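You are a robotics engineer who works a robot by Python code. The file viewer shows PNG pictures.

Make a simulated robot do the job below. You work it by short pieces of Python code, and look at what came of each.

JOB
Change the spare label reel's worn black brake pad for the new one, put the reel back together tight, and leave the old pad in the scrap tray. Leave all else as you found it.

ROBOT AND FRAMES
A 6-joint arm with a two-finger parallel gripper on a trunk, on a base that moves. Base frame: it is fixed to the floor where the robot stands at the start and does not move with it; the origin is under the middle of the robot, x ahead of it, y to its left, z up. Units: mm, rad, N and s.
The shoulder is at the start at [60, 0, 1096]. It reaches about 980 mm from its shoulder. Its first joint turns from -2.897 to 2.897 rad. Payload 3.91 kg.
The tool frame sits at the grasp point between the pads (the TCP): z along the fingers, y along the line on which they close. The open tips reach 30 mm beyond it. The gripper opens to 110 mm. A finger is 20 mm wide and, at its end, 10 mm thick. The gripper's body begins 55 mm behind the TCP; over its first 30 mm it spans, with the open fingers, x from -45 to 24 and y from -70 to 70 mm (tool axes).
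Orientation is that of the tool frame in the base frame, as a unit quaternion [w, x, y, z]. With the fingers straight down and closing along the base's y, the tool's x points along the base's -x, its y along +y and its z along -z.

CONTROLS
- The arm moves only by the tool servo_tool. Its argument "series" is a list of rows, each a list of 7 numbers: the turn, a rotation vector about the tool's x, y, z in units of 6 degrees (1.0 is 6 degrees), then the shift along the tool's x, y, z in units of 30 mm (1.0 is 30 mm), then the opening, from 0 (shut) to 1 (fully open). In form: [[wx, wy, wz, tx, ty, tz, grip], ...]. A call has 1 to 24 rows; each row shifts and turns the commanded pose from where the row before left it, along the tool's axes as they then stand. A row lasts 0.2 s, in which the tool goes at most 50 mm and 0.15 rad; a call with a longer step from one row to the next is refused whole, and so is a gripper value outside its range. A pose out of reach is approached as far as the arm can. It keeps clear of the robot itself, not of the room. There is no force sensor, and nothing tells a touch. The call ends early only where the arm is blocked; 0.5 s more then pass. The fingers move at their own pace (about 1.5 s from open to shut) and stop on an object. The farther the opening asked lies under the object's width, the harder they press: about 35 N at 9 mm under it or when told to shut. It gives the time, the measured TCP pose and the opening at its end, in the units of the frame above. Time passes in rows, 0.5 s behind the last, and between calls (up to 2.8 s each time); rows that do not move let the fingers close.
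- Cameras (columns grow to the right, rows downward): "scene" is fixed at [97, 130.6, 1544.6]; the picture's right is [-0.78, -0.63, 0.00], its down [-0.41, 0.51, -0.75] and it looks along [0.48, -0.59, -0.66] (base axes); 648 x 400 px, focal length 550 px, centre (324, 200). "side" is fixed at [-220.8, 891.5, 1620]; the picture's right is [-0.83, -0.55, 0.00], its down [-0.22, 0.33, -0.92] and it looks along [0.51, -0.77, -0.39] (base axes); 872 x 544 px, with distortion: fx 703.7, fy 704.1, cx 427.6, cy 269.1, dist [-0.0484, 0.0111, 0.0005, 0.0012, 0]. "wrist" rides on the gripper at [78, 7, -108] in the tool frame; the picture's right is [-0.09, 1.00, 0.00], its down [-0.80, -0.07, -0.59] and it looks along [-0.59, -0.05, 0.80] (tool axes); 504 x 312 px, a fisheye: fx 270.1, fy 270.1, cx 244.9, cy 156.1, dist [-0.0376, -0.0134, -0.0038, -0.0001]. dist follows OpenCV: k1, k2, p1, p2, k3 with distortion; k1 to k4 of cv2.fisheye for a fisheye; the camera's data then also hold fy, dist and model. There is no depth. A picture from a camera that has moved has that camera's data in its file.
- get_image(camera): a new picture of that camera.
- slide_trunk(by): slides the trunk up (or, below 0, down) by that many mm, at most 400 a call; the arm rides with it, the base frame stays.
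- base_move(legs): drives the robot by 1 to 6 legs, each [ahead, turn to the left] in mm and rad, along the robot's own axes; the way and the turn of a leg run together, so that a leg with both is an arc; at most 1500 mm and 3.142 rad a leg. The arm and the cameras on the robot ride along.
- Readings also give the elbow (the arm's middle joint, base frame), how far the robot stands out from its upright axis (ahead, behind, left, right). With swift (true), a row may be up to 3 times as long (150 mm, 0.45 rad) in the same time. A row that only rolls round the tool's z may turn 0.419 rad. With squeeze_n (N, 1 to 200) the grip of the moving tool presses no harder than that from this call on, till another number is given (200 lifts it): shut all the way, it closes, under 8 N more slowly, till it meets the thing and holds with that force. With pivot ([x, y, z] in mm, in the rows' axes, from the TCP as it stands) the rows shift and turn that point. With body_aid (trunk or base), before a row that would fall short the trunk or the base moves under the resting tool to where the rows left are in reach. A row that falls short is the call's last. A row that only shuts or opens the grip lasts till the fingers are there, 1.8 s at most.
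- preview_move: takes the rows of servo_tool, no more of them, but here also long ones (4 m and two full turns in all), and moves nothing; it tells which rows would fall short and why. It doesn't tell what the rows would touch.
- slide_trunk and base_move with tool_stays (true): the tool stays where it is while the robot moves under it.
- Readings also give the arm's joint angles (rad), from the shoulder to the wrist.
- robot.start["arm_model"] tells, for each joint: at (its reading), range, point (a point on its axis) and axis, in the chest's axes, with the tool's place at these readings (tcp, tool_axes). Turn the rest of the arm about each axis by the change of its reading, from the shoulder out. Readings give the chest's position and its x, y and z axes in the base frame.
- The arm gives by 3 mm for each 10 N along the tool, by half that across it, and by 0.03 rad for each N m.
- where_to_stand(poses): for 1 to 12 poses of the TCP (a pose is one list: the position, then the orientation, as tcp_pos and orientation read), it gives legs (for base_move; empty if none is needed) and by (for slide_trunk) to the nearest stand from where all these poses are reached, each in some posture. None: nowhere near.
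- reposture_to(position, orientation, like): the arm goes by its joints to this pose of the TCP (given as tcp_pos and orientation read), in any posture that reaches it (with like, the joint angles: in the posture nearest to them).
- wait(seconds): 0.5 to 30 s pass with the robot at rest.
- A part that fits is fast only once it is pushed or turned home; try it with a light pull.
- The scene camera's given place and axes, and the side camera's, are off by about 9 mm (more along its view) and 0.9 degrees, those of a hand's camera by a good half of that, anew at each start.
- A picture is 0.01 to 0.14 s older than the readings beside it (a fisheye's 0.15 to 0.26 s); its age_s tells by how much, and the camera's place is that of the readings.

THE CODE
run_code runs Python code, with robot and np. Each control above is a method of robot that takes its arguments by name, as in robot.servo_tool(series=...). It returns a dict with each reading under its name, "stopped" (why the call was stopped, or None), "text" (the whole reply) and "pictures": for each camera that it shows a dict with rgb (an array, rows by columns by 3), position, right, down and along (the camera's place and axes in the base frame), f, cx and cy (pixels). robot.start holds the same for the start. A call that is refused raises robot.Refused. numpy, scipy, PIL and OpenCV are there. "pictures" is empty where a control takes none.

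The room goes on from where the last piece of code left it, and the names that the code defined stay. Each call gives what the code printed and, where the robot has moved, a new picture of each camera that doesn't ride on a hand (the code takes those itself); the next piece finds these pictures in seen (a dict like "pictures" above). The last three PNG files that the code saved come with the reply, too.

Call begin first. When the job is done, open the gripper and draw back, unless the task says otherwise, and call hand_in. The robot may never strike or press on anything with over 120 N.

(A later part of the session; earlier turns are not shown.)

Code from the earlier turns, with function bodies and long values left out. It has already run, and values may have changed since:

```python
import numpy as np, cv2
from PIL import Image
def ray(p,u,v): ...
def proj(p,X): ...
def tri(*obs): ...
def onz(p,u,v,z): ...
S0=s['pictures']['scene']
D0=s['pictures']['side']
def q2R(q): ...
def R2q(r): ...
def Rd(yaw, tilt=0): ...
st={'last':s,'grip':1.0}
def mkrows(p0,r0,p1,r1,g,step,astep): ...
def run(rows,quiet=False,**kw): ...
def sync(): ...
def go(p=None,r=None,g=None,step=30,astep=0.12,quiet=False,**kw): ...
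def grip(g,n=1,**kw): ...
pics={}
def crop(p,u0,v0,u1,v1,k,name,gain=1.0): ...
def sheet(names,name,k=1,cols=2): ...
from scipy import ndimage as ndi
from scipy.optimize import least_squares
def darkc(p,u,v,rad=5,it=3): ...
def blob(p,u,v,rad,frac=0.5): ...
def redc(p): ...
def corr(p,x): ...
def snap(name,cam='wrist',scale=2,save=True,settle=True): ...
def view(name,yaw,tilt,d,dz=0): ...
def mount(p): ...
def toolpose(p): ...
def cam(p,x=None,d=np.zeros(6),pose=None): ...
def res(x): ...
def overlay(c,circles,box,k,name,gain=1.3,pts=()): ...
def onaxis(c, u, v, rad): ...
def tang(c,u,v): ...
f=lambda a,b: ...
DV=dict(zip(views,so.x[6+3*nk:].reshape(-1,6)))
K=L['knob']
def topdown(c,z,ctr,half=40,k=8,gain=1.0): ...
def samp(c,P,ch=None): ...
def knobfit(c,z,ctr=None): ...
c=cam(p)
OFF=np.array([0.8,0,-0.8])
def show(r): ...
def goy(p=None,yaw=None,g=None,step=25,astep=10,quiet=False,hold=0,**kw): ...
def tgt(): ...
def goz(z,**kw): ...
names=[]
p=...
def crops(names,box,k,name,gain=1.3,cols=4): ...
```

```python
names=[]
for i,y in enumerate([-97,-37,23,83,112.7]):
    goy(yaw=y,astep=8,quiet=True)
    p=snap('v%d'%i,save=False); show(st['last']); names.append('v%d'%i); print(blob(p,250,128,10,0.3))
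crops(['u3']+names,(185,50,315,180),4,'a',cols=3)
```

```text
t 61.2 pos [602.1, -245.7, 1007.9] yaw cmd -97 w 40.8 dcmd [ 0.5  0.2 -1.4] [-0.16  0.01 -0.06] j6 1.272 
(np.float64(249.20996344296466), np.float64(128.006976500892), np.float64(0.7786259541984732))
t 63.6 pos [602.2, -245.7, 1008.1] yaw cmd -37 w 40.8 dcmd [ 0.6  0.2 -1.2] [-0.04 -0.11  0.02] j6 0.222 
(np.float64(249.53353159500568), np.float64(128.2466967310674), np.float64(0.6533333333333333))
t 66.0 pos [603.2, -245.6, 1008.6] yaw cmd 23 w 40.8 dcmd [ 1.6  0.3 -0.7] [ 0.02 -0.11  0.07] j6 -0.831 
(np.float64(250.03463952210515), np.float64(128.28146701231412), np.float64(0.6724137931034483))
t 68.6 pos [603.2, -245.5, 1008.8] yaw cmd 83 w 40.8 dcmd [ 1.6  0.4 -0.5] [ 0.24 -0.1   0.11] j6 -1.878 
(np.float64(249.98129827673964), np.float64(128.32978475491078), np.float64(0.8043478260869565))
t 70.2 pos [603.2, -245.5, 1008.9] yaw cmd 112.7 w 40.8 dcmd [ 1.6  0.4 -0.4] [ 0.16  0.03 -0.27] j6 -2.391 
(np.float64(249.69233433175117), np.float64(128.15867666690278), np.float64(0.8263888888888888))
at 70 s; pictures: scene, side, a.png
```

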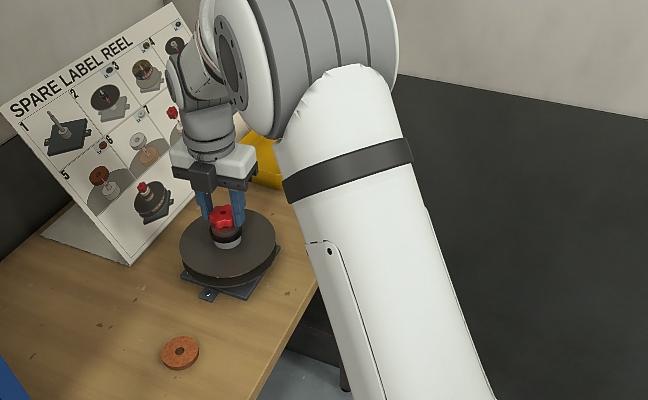

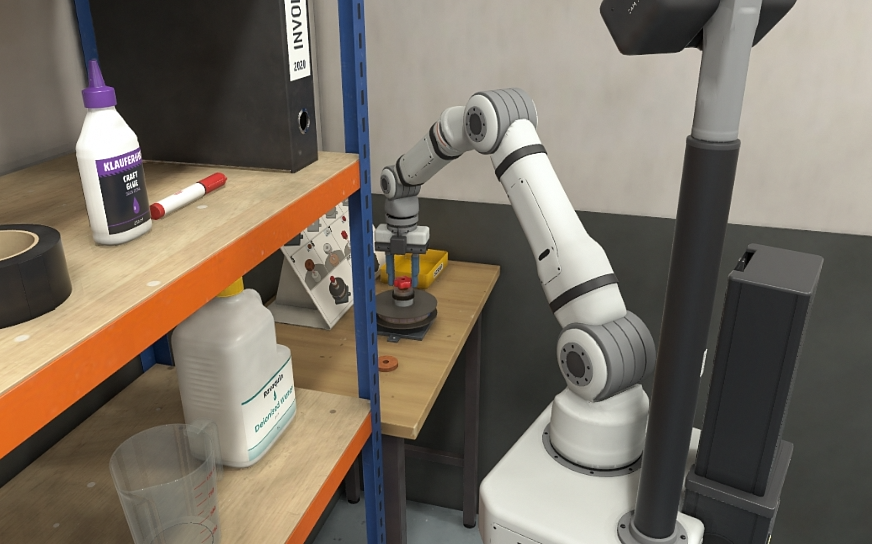

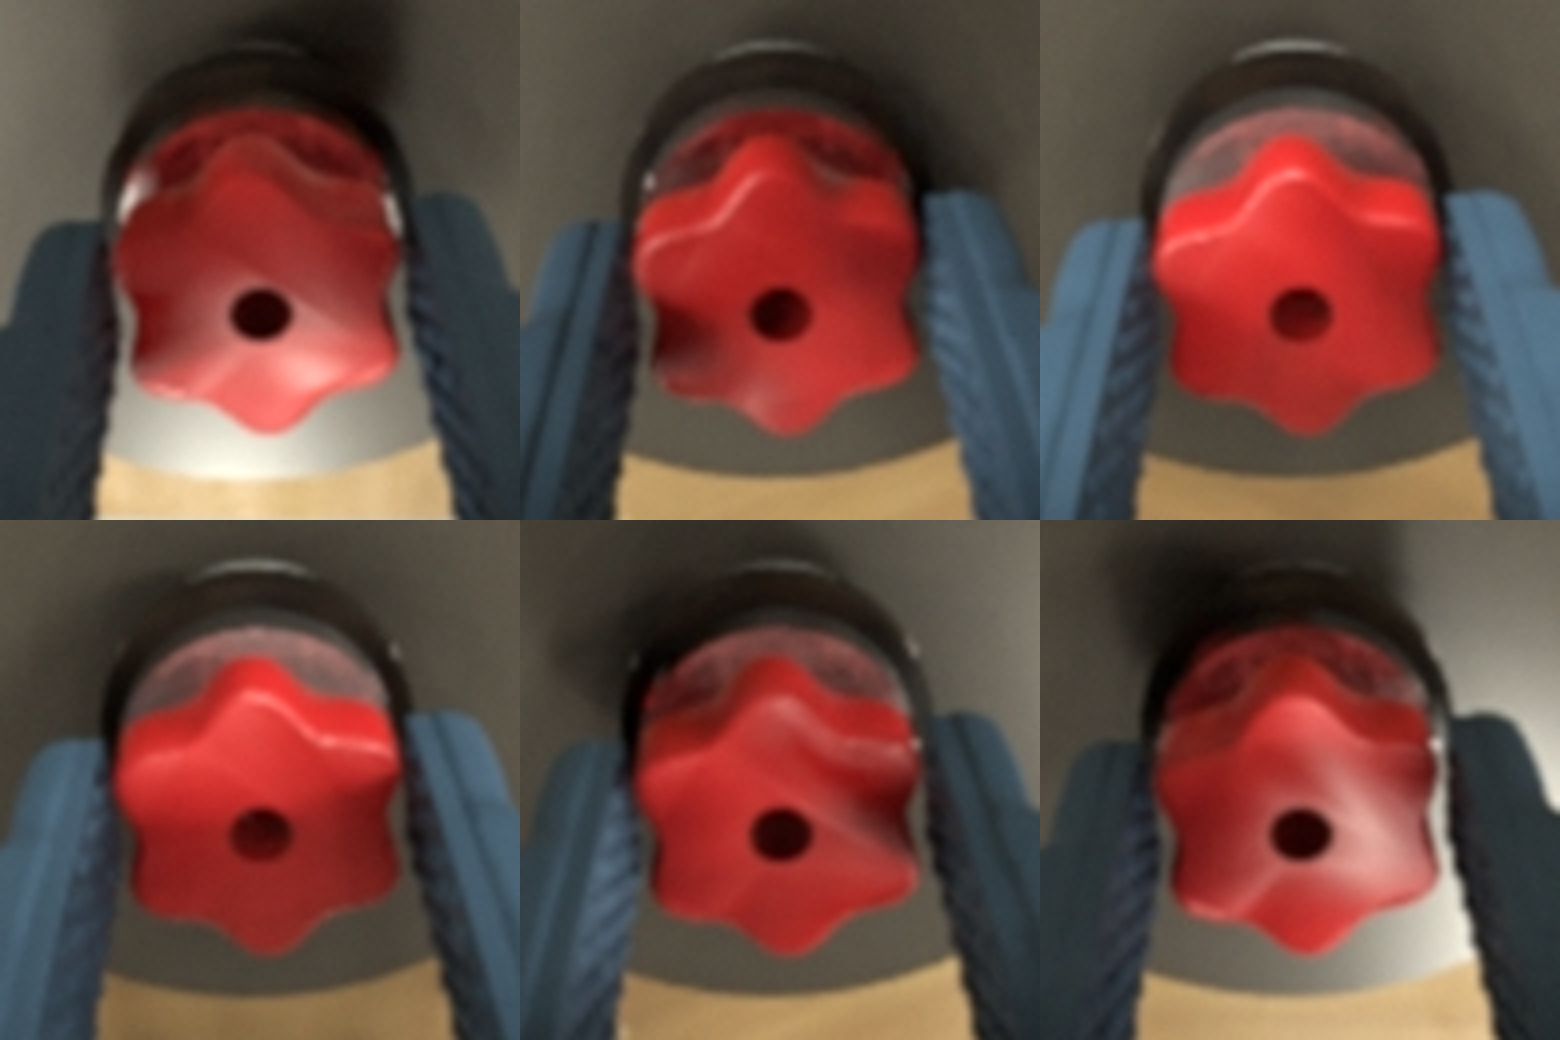

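```python
total=300
goz(1012.5,step=2); st['last']=robot.wait(seconds=0.5); show(st['last'])
p=snap('pull',save=False); print(blob(p,250,128,10,0.3))
crops(['v4','pull'],(185,50,315,180),4,'a',cols=3)
```

```text
t 70.8 pos [603.2, -245.5, 1008.9] yaw cmd 112.7 w 40.8 dcmd [ 1.6  0.4 -4.4] [ 0.16  0.03 -0.27] j6 -2.391 
t 71.3 pos [603.2, -245.5, 1008.9] yaw cmd 112.7 w 40.8 dcmd [ 1.6  0.4 -4.4] [ 0.16  0.03 -0.27] j6 -2.391 
(np.float64(249.7136627678361), np.float64(128.15391691076377), np.float64(0.8194444444444444))
at 72 s; pictures: scene, side, a.png
```

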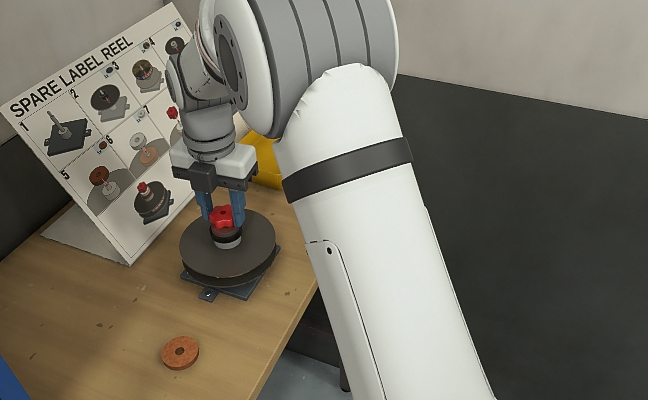

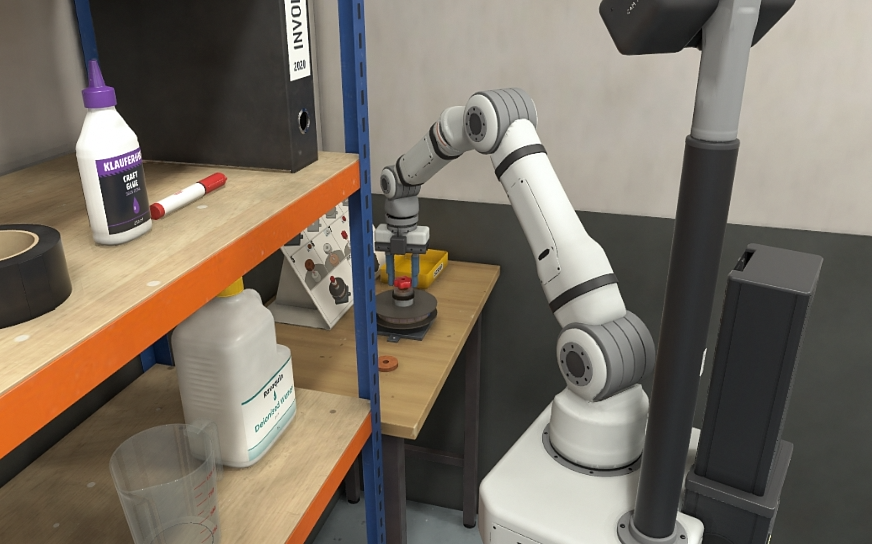

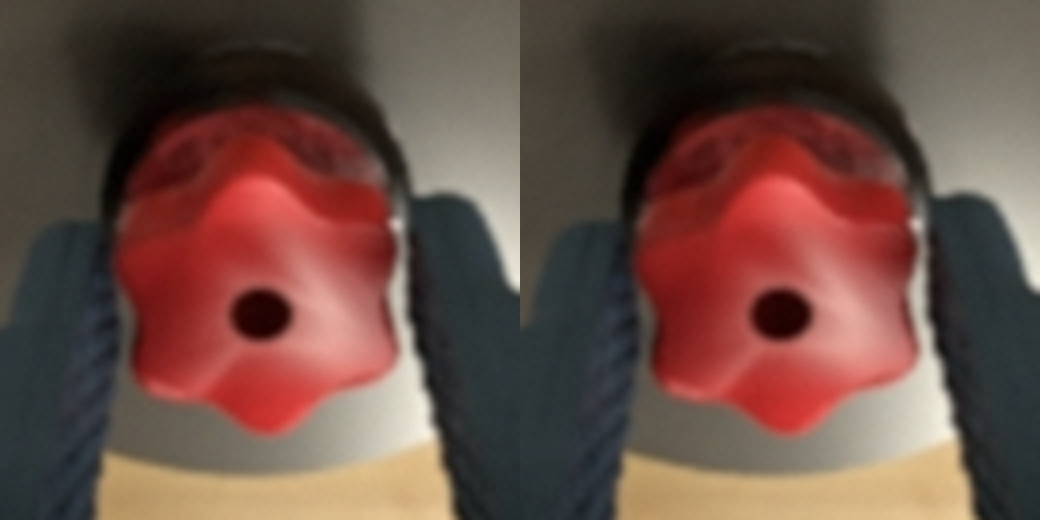

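```python
zk=1009.8
def unstroke():
    global zk,total
    goz(zk,step=3,quiet=True); grip(54/110,quiet=True)
    goy([K[0],K[1],zk],yaw=-187.3,astep=20); grip(0.0)
    z0=st['last']['tcp_pos'][2]
    for i in range(5):
        goy([K[0],K[1],zk+2.0+0.25*(i+1)],yaw=-187.3+60*(i+1),astep=8,quiet=True); total+=60
        print(total,end=' '); show(st['last'])
    zk+=1.25
    goz(zk+3.5,step=2,quiet=True); st['last']=robot.wait(seconds=0.5); show(st['last'])
    print('rise',st['last']['tcp_pos'][2]-z0)
unstroke()
snap('pull2',save=False); crops(['pull','pull2'],(185,50,315,180),4,'a',cols=3)
```

```text
t 77.3 pos [603.4, -245.4, 1009.1] yaw cmd -187.3 w 53.8 dcmd [ 1.8  0.5 -1.5] [ 0.11 -0.01 -0.15] j6 2.847 
t 78.3 pos [602.3, -246.5, 1011.4] yaw cmd -187.3 w 40.8 dcmd [ 0.7 -0.6  0.8] [ 0.23 -0.01 -0.15] j6 2.845 
360 t 80.3 pos [602.5, -246.9, 1011.6] yaw cmd -127.3 w 40.8 dcmd [ 0.9 -1.  -1.2] [0.05 0.15 0.02] j6 1.798 
420 t 82.3 pos [602.7, -246.2, 1011.6] yaw cmd -67.3 w 40.8 dcmd [ 1.1 -0.3 -1.5] [-0.25  0.03  0.3 ] j6 0.75 
480 t 84.4 pos [603.0, -245.8, 1011.8] yaw cmd -7.3 w 40.8 dcmd [ 1.4  0.1 -1.5] [-0.23  0.01  0.19] j6 -0.298 
540 t 86.4 pos [603.6, -244.3, 1012.0] yaw cmd 52.7 w 40.8 dcmd [ 2.   1.6 -1.6] [-0.1  -0.31 -0.08] j6 -1.346 
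600 t 88.3 pos [603.1, -244.4, 1012.2] yaw cmd 112.7 w 40.8 dcmd [ 1.5  1.5 -1.6] [ 0.19 -0.13  0.14] j6 -2.402 
t 89.3 pos [603.1, -244.4, 1012.2] yaw cmd 112.7 w 40.8 dcmd [ 1.5  1.5 -3.1] [ 0.19 -0.13  0.14] j6 -2.402 
rise 0.8000000000000682
at 90 s; pictures: scene, side, a.png
```

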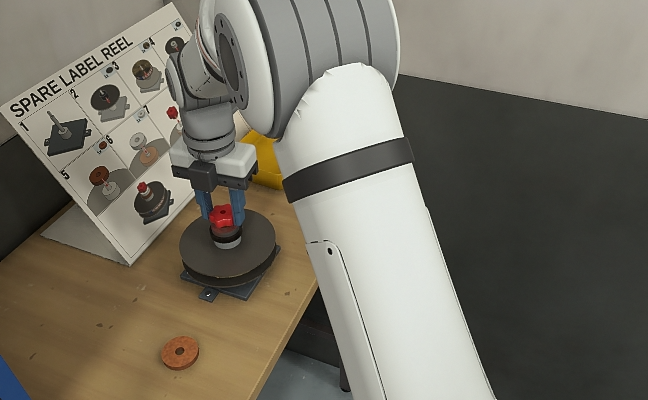

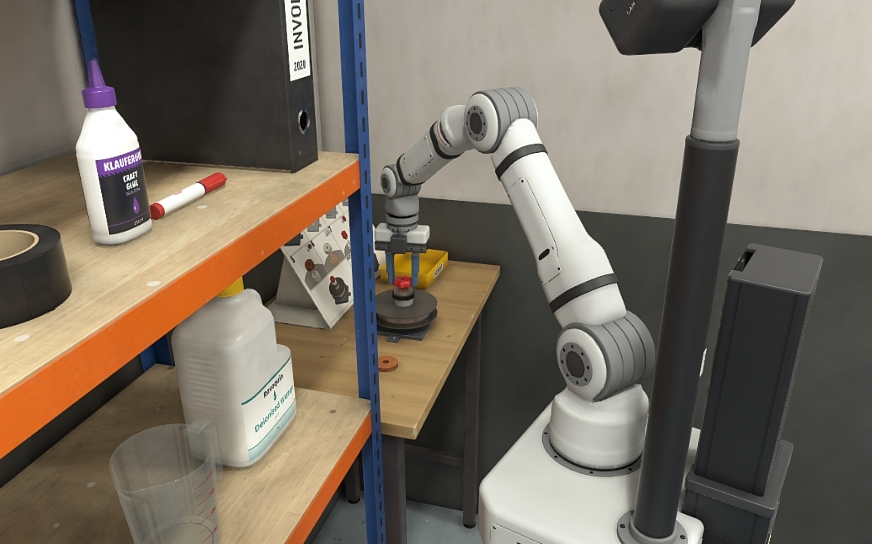

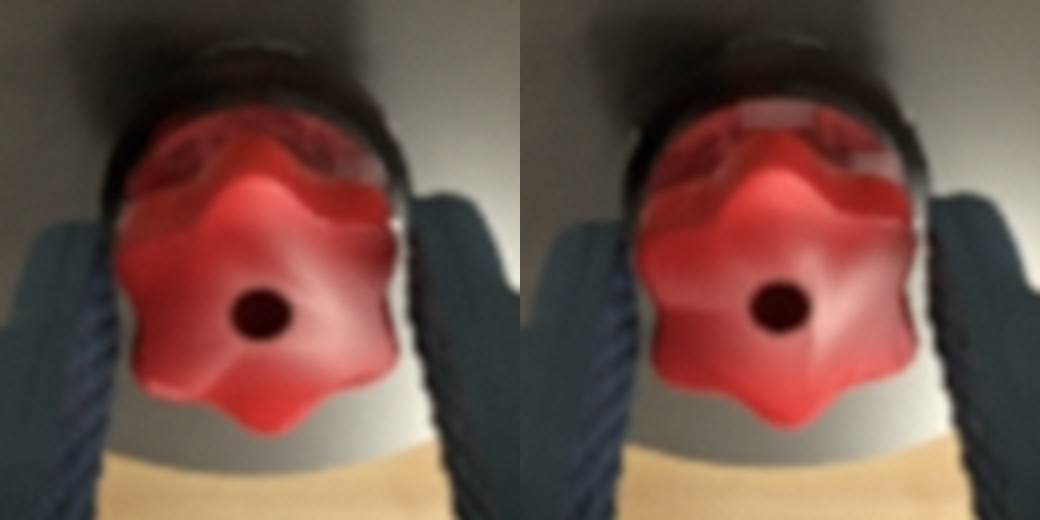

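```python
zk=1010.6
unstroke(); zk-=0.2
snap('pull3',save=False); crops(['pull2','pull3'],(185,50,315,180),4,'a',cols=3)
```

```text
t 94.9 pos [601.9, -245.1, 1009.2] yaw cmd -187.3 w 54.0 dcmd [ 0.3  0.8 -2.2] [-0.11  0.01 -0.27] j6 2.85 
t 96.0 pos [601.4, -245.4, 1009.3] yaw cmd -187.3 w 40.6 dcmd [-0.2  0.5 -2.1] [ 0.    0.   -0.04] j6 2.847 
660 t 98.2 pos [601.1, -246.4, 1010.4] yaw cmd -127.3 w 40.6 dcmd [-0.5 -0.5 -3.2] [-0.1  -0.05  0.12] j6 1.798 
720 t 100.1 pos [602.4, -245.4, 1010.2] yaw cmd -67.3 w 40.6 dcmd [ 0.8  0.5 -3.7] [-0.06 -0.1  -0.11] j6 0.75 
780 t 102.0 pos [603.0, -246.4, 1010.4] yaw cmd -7.3 w 40.6 dcmd [ 1.4 -0.5 -3.7] [ 0.11 -0.12 -0.04] j6 -0.3 
840 t 104.1 pos [602.3, -244.2, 1009.4] yaw cmd 52.7 w 40.6 dcmd [ 0.7  1.7 -5. ] [0.1  0.05 0.12] j6 -1.351 
900 t 106.0 pos [602.4, -245.9, 1011.3] yaw cmd 112.7 w 40.6 dcmd [ 0.8  0.  -3.3] [ 0.06  0.1  -0.11] j6 -2.391 
t 106.7 pos [602.4, -245.9, 1011.4] yaw cmd 112.7 w 40.6 dcmd [ 0.8  0.  -4.8] [0.13 0.19 0.14] j6 -2.396 
rise 2.1000000000000227
at 107 s; pictures: scene, side, a.png
```

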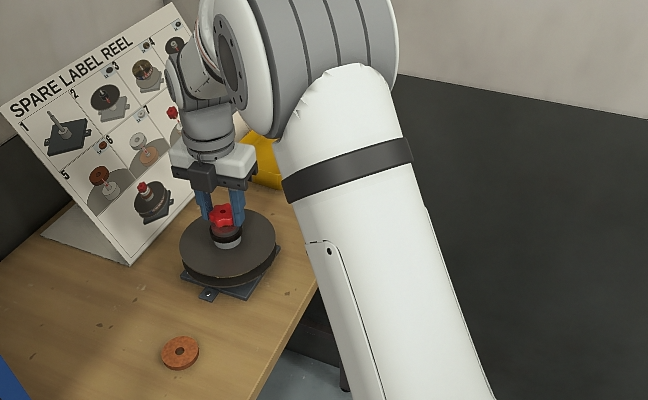

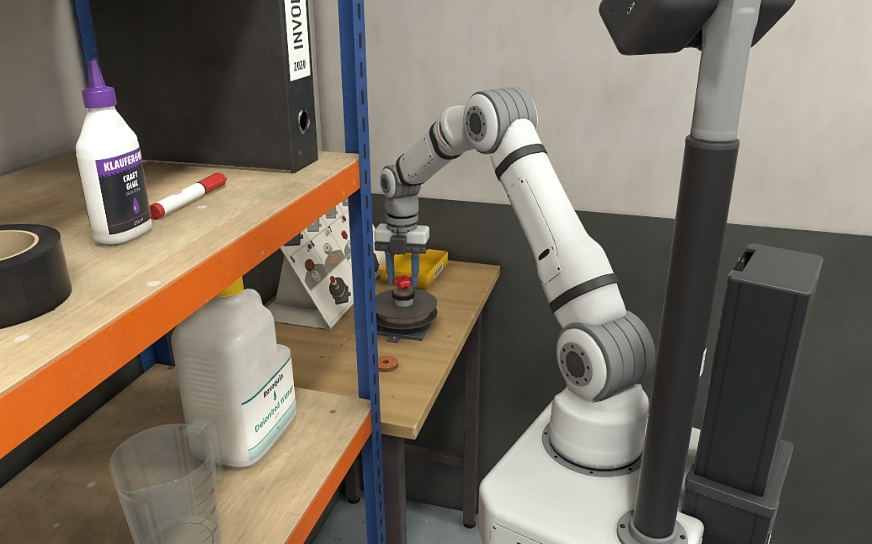

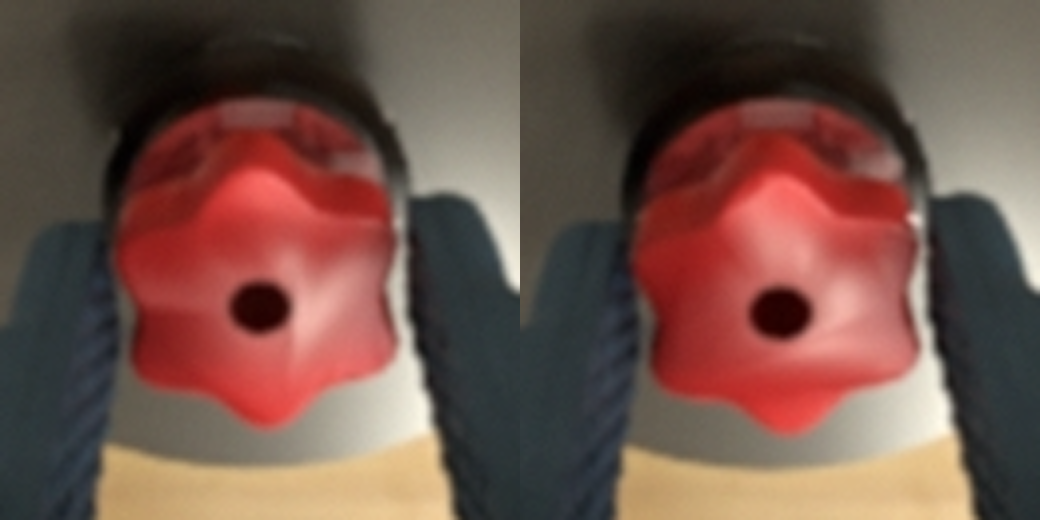

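```python
def unstroke():
    global zk,total
    goz(zk,step=3,quiet=True); grip(54/110,quiet=True)
    goy([K[0],K[1],zk],yaw=-187.3,astep=20,quiet=True); grip(0.0)
    for i in range(5):
        goy([K[0],K[1],zk+2.5+0.21*(i+1)],yaw=-187.3+60*(i+1),astep=8,quiet=True); total+=60
        print(total,end=' '); show(st['last'])
    zk+=1.05
    goz(zk+5,step=2,quiet=True); st['last']=robot.wait(seconds=0.5); show(st['last'])
    return st['last']['tcp_pos'][2]-zk
for k in range(2):
    d=unstroke(); print('lift',d)
    snap('pull%d'%(4+k),save=False)
    if d>2.3: break
crops(['pull3','pull4']+(['pull5'] if k else []),(185,50,315,180),4,'a',cols=3)
```

```text
t 113.3 pos [602.7, -244.9, 1009.9] yaw cmd -187.3 w 40.5 dcmd [ 1.1  1.  -2.5] [ 0.11 -0.01 -0.15] j6 2.845 
960 t 115.5 pos [602.7, -244.9, 1010.2] yaw cmd -127.3 w 40.5 dcmd [ 1.1  1.  -5. ] [ 0.1   0.31 -0.08] j6 1.798 
1020 t 117.4 pos [602.3, -245.6, 1010.0] yaw cmd -67.3 w 40.5 dcmd [ 0.7  0.3 -5.4] [-0.03  0.16  0.05] j6 0.752 
1080 t 119.3 pos [602.3, -245.5, 1010.2] yaw cmd -7.3 w 40.5 dcmd [ 0.7  0.4 -5.4] [-0.24 -0.1   0.08] j6 -0.298 
1140 t 121.2 pos [602.2, -245.5, 1010.4] yaw cmd 52.7 w 40.5 dcmd [ 0.6  0.4 -5.4] [-0.05 -0.15  0.02] j6 -1.344 
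1200 t 123.1 pos [602.6, -245.4, 1012.2] yaw cmd 112.7 w 40.5 dcmd [ 1.   0.5 -3.8] [ 0.19 -0.13 -0.11] j6 -2.393 
t 124.1 pos [602.5, -245.4, 1012.2] yaw cmd 112.7 w 40.5 dcmd [ 0.9  0.5 -6.3] [ 0.19 -0.13 -0.11] j6 -2.395 
lift -0.4999999999998863
t 130.6 pos [602.7, -246.4, 1009.5] yaw cmd -187.3 w 41.0 dcmd [ 1.1 -0.5 -4. ] [-0.23  0.01 -0.04] j6 2.85 
1260 t 132.6 pos [602.8, -246.9, 1009.7] yaw cmd -127.3 w 41.0 dcmd [ 1.2 -1.  -6.5] [-0.1  -0.05  0.02] j6 1.798 
1320 t 134.6 pos [602.2, -246.3, 1010.8] yaw cmd -67.3 w 41.0 dcmd [ 0.6 -0.4 -5.6] [-0.03 -0.25  0.14] j6 0.747 
1380 t 136.6 pos [602.5, -246.1, 1011.0] yaw cmd -7.3 w 41.0 dcmd [ 0.9 -0.2 -5.6] [ 0.11 -0.12  0.19] j6 -0.305 
1440 t 138.6 pos [602.9, -245.0, 1013.2] yaw cmd 52.7 w 41.0 dcmd [ 1.3  0.9 -3.6] [ 0.26 -0.   -0.08] j6 -1.349 
1500 t 140.6 pos [602.8, -245.3, 1011.9] yaw cmd 112.7 w 41.0 dcmd [ 1.2  0.6 -5.2] [0.32 0.06 0.05] j6 -2.398 
t 141.9 pos [602.0, -246.9, 1014.9] yaw cmd 112.7 w 41.0 dcmd [ 0.4 -1.  -4.6] [ 0.16  0.03 -0.02] j6 -2.395 
lift 1.150000000000091
at 142 s; pictures: scene, side, a.png
```

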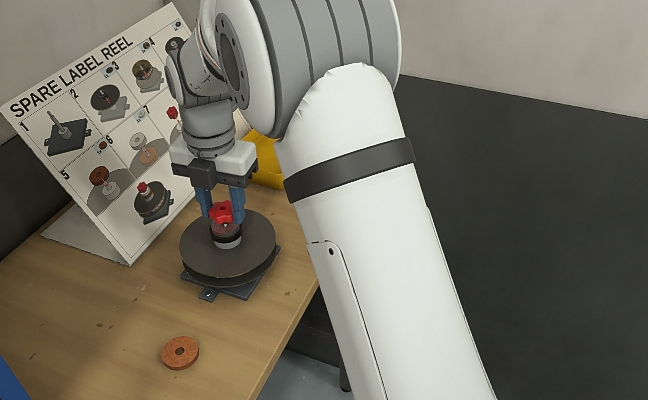

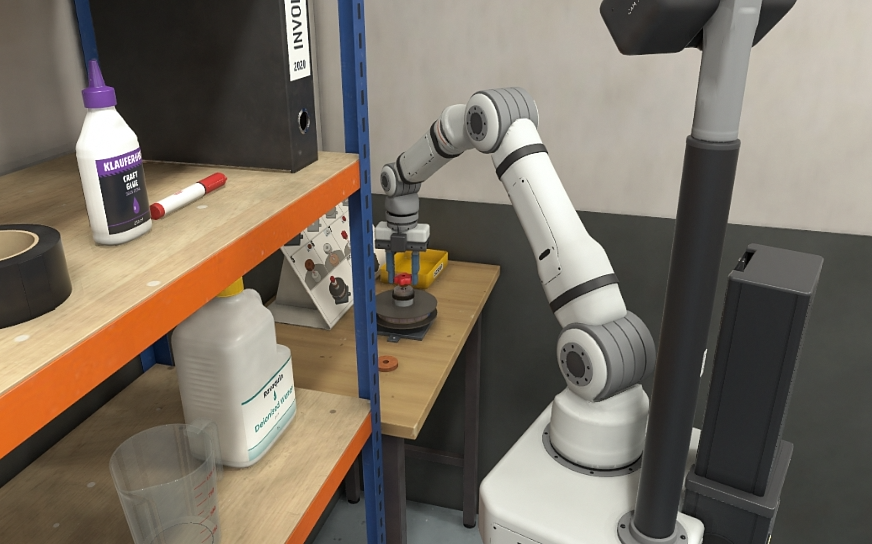

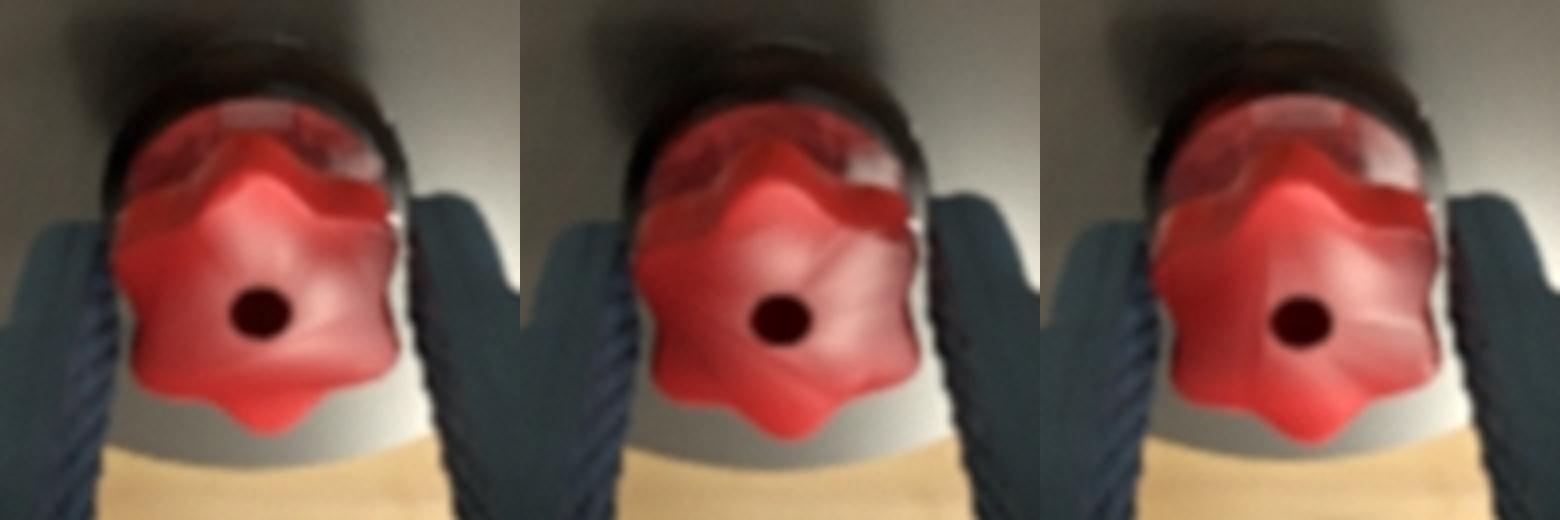

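```python
print(st['last']['text'])
goz(tgt()[2]+3,step=2); snap('pull6',save=False); print(st['last']['text'])
crops(['pull4','pull5','pull6'],(185,50,315,180),4,'a',cols=3)
snap('s',cam='scene',save=False); crop(pics['s'],180,170,280,270,8,'b',1.4)
```

```text
time_s: 142.4
tcp_pos: [602.0, -246.9, 1014.9]
orientation: [-0.001, 0.832, -0.554, -0.001]
width: 41.0
joint angles: [0.428, 0.635, 0.0, 1.529, 0.003, 0.981, -2.395]
elbow: [302.7, -110.7, 1395.6]
trunk travel left (down, up): [-521.0, 89.0]
robot x, y, heading: [3.2, 1.6, -0.001]
stands out: [663.0, 260.0, 263.0, 347.0]
chest position: [-0.3, -0.2, 1095.8]
chest axes: [[1.0, 0.0001, -0.0002], [-0.0001, 1.0, 0.0], [0.0002, 0.0, 1.0]]
t 143.1 pos [602.9, -246.5, 1017.1] yaw cmd 112.7 w 41.0 dcmd [ 1.3 -0.6 -5.4] [ 0.16  0.03 -0.02] j6 -2.395 
time_s: 143.6
tcp_pos: [602.9, -246.6, 1017.0]
orientation: [-0.001, 0.832, -0.554, -0.001]
width: 41.0
joint angles: [0.426, 0.632, 0.0, 1.525, 0.003, 0.986, -2.395]
elbow: [303.4, -110.5, 1397.4]
trunk travel left (down, up): [-521.0, 89.0]
robot x, y, heading: [3.2, 1.6, -0.001]
stands out: [663.0, 260.0, 263.0, 346.0]
chest position: [-0.3, -0.2, 1095.8]
chest axes: [[1.0, 0.0001, -0.0002], [-0.0001, 1.0, 0.0], [0.0002, 0.0, 1.0]]
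at 144 s; pictures: scene, side, a.png, b.png
```

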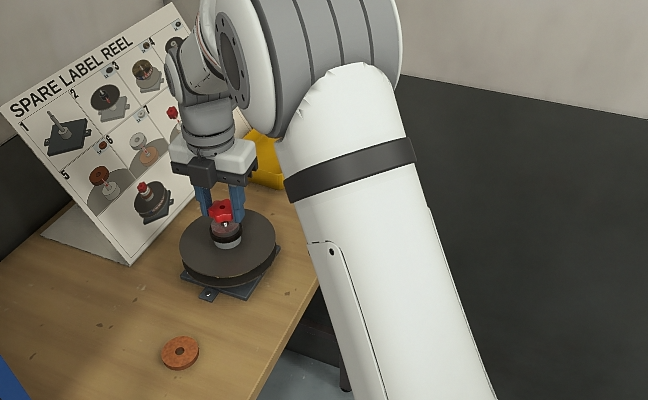

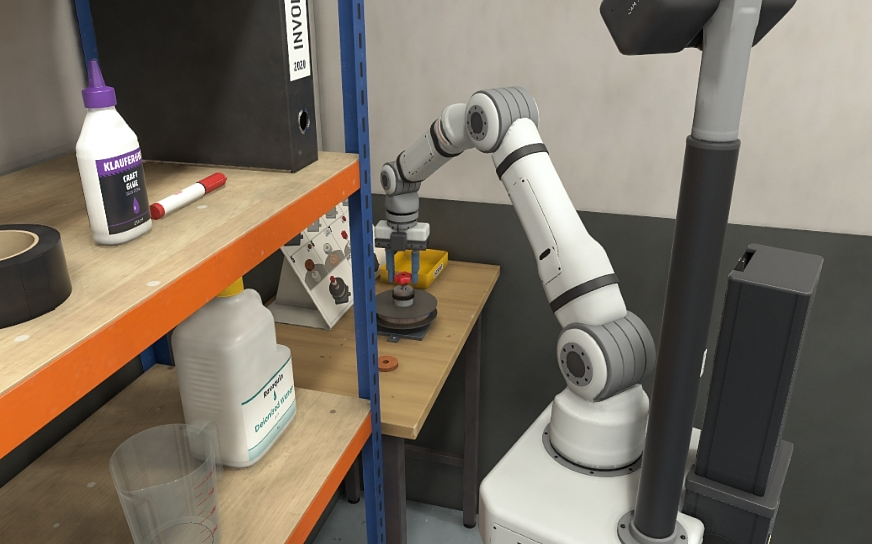

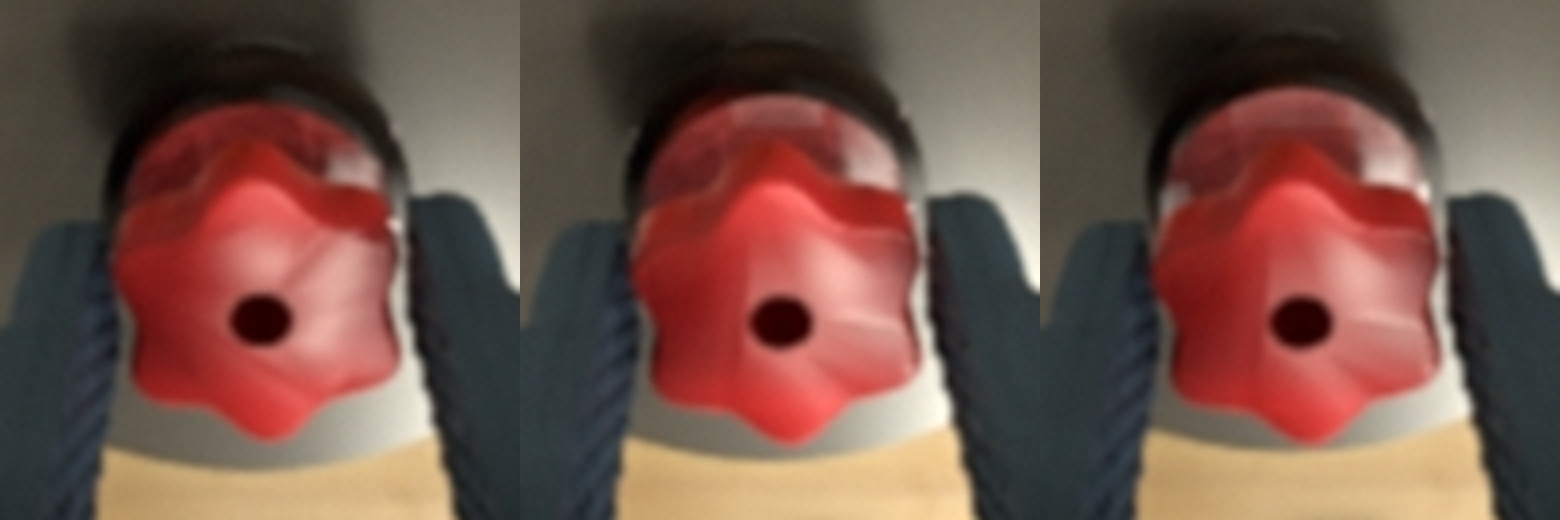

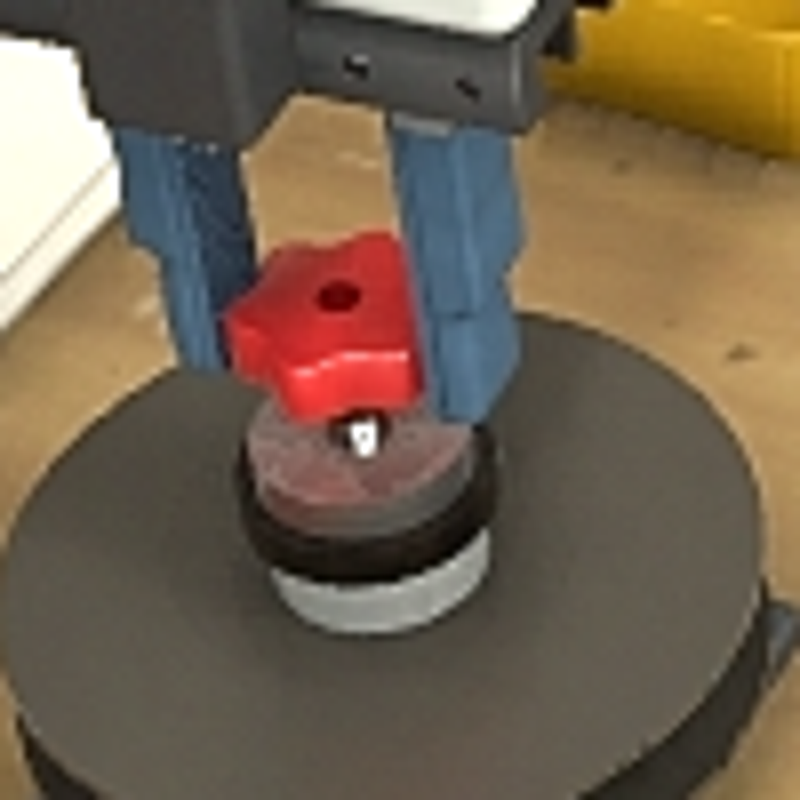

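```python
goz(tgt()[2]+8,step=4); 
ds=[]
for i in range(4):
    goz(tgt()[2]+9,step=9); ds.append(np.array(st['last']['tcp_pos'])-st['cp'])
print(np.mean(ds,0))
st['cp']=st['cp']+np.array([0,0,np.mean(ds,0)[2]+0.8]); print(tgt())
for z in (900,1000,1100,1200,1300): print(z,onz(S0,0,355,z),onz(S0,32,400,z),onz(D0,375,300,z))
p=snap('h0',save=False); crop(p,150,0,350,200,5,'a',1.4)
snap('s',cam='scene',save=False); crop(pics['s'],170,140,290,270,8,'b',1.4)
```

```text
t 145.0 pos [602.5, -244.3, 1025.9] yaw cmd 112.7 w 41.0 dcmd [ 0.9  1.6 -4.6] [ 0.25 -0.03 -0.02] j6 -2.395 
t 145.6 pos [603.0, -245.8, 1035.2] yaw cmd 112.7 w 41.0 dcmd [ 1.4  0.1 -4.3] [ 0.16  0.03 -0.02] j6 -2.395 
t 146.2 pos [602.8, -246.6, 1043.6] yaw cmd 112.7 w 41.0 dcmd [ 1.2 -0.7 -5. ] [ 0.16  0.03 -0.02] j6 -2.395 
t 146.8 pos [602.7, -246.8, 1052.4] yaw cmd 112.7 w 41.0 dcmd [ 1.1 -0.9 -5.1] [ 0.16  0.03 -0.02] j6 -2.395 
t 147.4 pos [602.4, -246.4, 1061.5] yaw cmd 112.7 w 41.0 dcmd [ 0.8 -0.5 -5. ] [ 0.16  0.03 -0.02] j6 -2.395 
[ 1.14190285 -0.4784853  -4.875     ]
[ 602.38309715 -245.9215147  1061.675     ]
900 [702.2  79.2 900. ] [607.3  86.  900. ] [ 707.4 -284.2  900. ]
1000 [ 608.3   87.2 1000. ] [ 528.1   93.  1000. ] [ 578.5 -120.9 1000. ]
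1100 [ 514.4   95.1 1100. ] [ 449.    99.9 1100. ] [ 449.5   42.4 1100. ]
1200 [ 420.5  103.1 1200. ] [ 369.8  106.8 1200. ] [ 320.6  205.7 1200. ]
1300 [ 326.6  111.1 1300. ] [ 290.6  113.7 1300. ] [ 191.7  369.  1300. ]
at 148 s; pictures: scene, side, a.png, b.png
```

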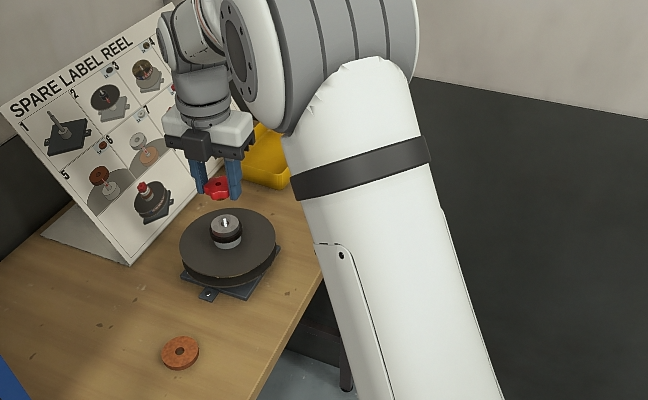

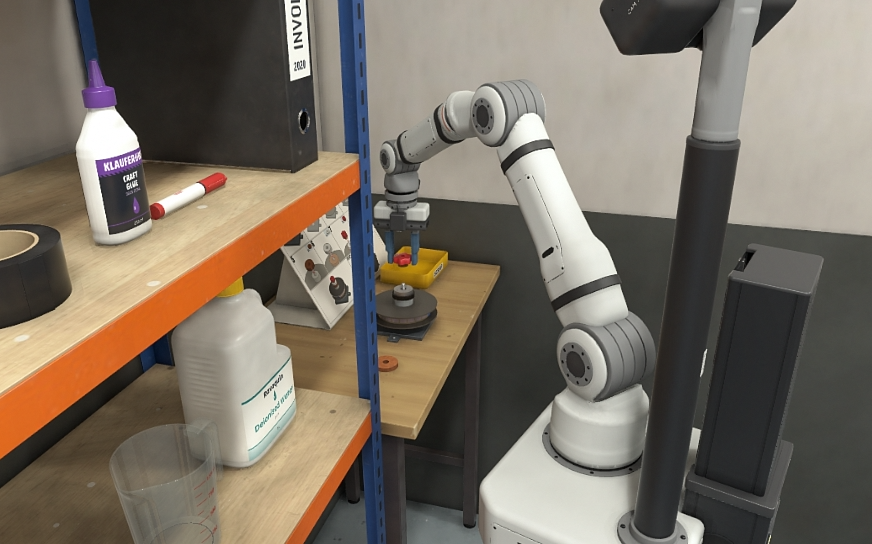

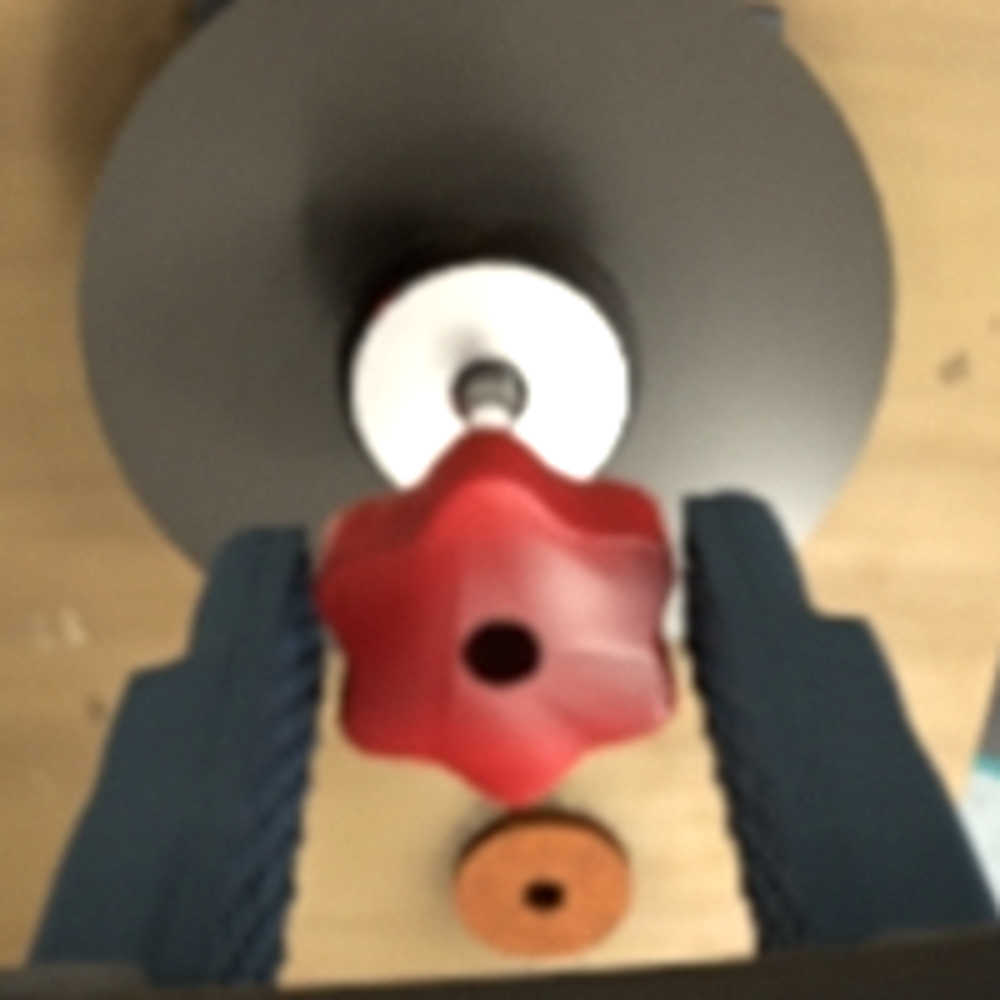

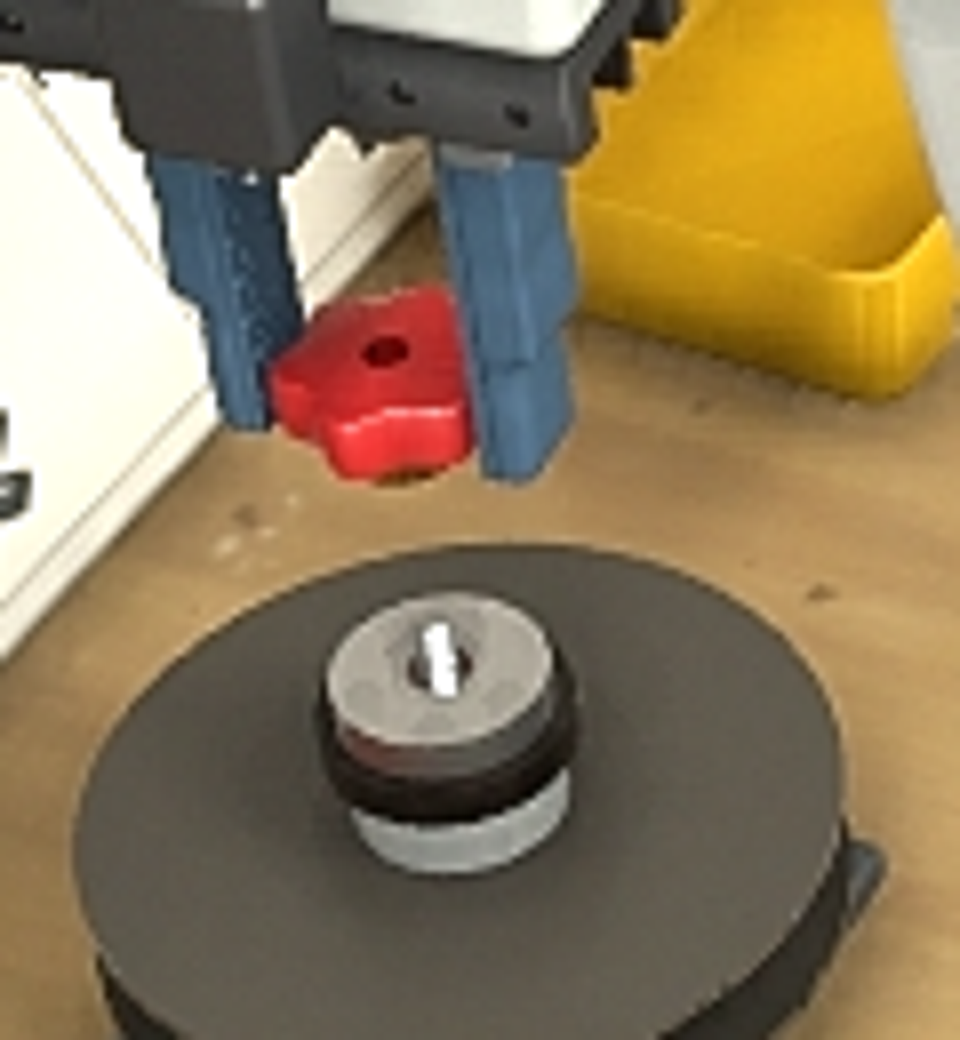

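```python
KN=np.array([622.,-95.])
goy(yaw=0,astep=10)
goy([KN[0],KN[1],1060])
goy([KN[0],KN[1],930],step=20)
p=snap('h1',save=False)
goy([KN[0],KN[1],918],step=4)
p=snap('h2',save=False); show(st['last'])
sheet(['h1','h2'],'a',1.6)
snap('s',cam='scene',save=False); crop(pics['s'],70,250,220,390,6,'b',1.4)
```

```text
t 151.2 pos [602.4, -246.7, 1061.4] yaw cmd 0 w 41.0 dcmd [ 0.8 -0.8 -1.1] [0.11 0.23 0.  ] j6 -0.426 
t 153.0 pos [620.2, -94.6, 1061.2] yaw cmd 0 w 41.0 dcmd [-1.   0.4  0.4] [0.   0.34 0.23] j6 -0.169 
t 154.8 pos [621.5, -94.9, 929.7] yaw cmd 0 w 41.0 dcmd [ 0.3  0.1 -1.1] [0.11 0.34 0.23] j6 -0.171 
t 156.2 pos [621.9, -95.1, 917.9] yaw cmd 0 w 41.0 dcmd [ 0.7 -0.1 -0.9] [0.11 0.34 0.23] j6 -0.171 
t 156.7 pos [621.9, -95.1, 918.1] yaw cmd 0 w 41.0 dcmd [ 0.7 -0.1 -0.7] [0.11 0.34 0.23] j6 -0.171
at 157 s; pictures: scene, side, a.png, b.png
```

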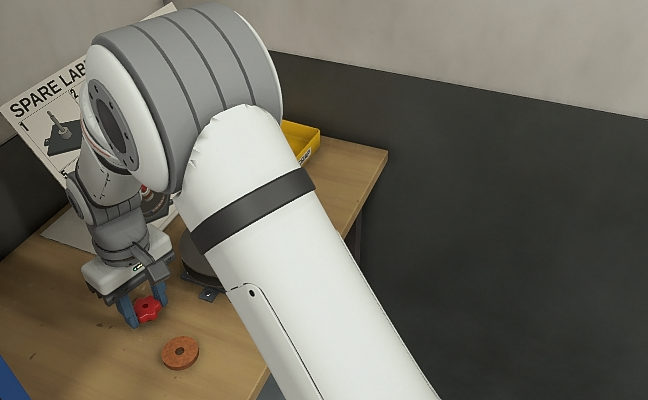

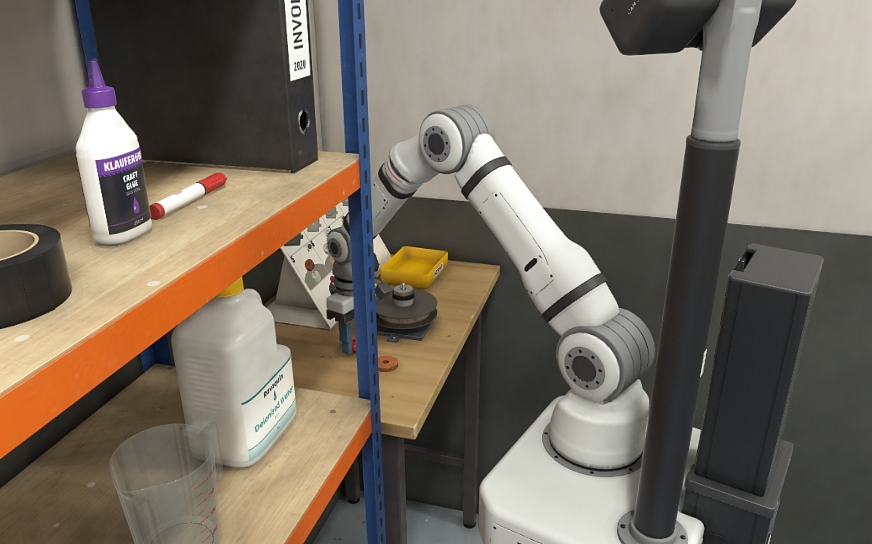

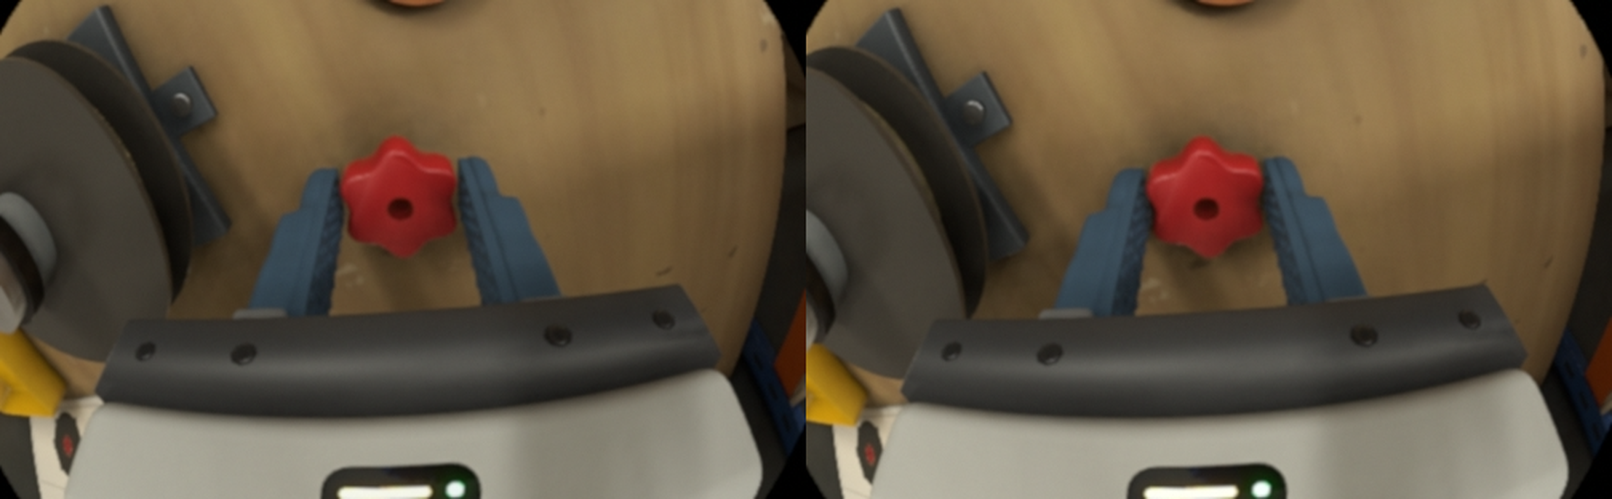

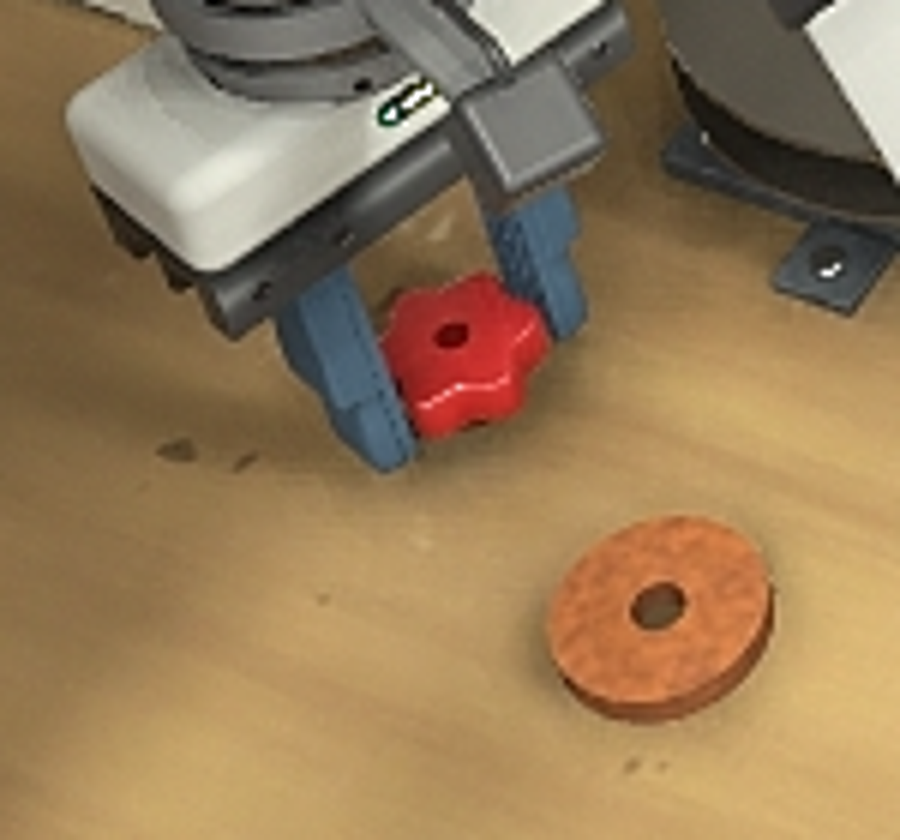

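```python
def gray(p): return cv2.GaussianBlur(cv2.cvtColor(p['rgb'],cv2.COLOR_RGB2GRAY),(0,0),1.0)
def vo(pa,pb,z,mask):
    ga,gb=gray(pa),gray(pb)
    F=cv2.goodFeaturesToTrack(ga,60,0.02,6,mask=mask)
    G,ok,er=cv2.calcOpticalFlowPyrLK(ga,gb,F,None,winSize=(17,17),maxLevel=2)
    F=F[ok[:,0]==1,0];G=G[ok[:,0]==1,0]
    c=cam(pa); X=np.array([(lambda o,d:o+d*(z-o[2])/d[2])(*ray(c,float(u),float(v))) for u,v in F])
    f_=lambda t:(proj(c,X-t)-G).ravel()
    so_=least_squares(f_,np.zeros(3),loss='cauchy',f_scale=0.15)
    return so_.x.round(2)
def mk(*boxes):
    m=np.zeros((312,504),np.uint8)
    for u0,v0,u1,v1 in boxes: m[v0:v1,u0:u1]=255
    return m
Mt=mk((60,10,160,165),(335,15,470,170))
print(vo(pics['h1'],pics['h2'],885,Mt))
prev=pics['h2']
for i in range(6):
    goz(tgt()[2]-1.5,quiet=True); p=snap('h3',save=False); d=vo(prev,p,885,Mt); print(tgt()[2].round(1),d,end=' '); show(st['last']); prev=p
    if d[2]>-0.5: break
```

```text
[  0.6   -0.08 -11.85]
916.5 [ 0.33 -0.29 -1.49] t 158.2 pos [622.6, -95.0, 916.3] yaw cmd 0 w 41.0 dcmd [ 1.4  0.  -1. ] [0.11 0.34 0.23] j6 -0.171 
915.0 [ 0.55 -0.65 -3.34] t 159.3 pos [622.0, -94.7, 914.5] yaw cmd 0 w 41.0 dcmd [ 0.8  0.3 -1.3] [0.11 0.34 0.23] j6 -0.171 
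913.5 [-0.99  1.53  2.07] t 160.2 pos [622.0, -94.7, 914.4] yaw cmd 0 w 41.0 dcmd [0.8 0.3 0.1] [0.11 0.23 0.23] j6 -0.171
at 160 s; pictures: scene, side
```

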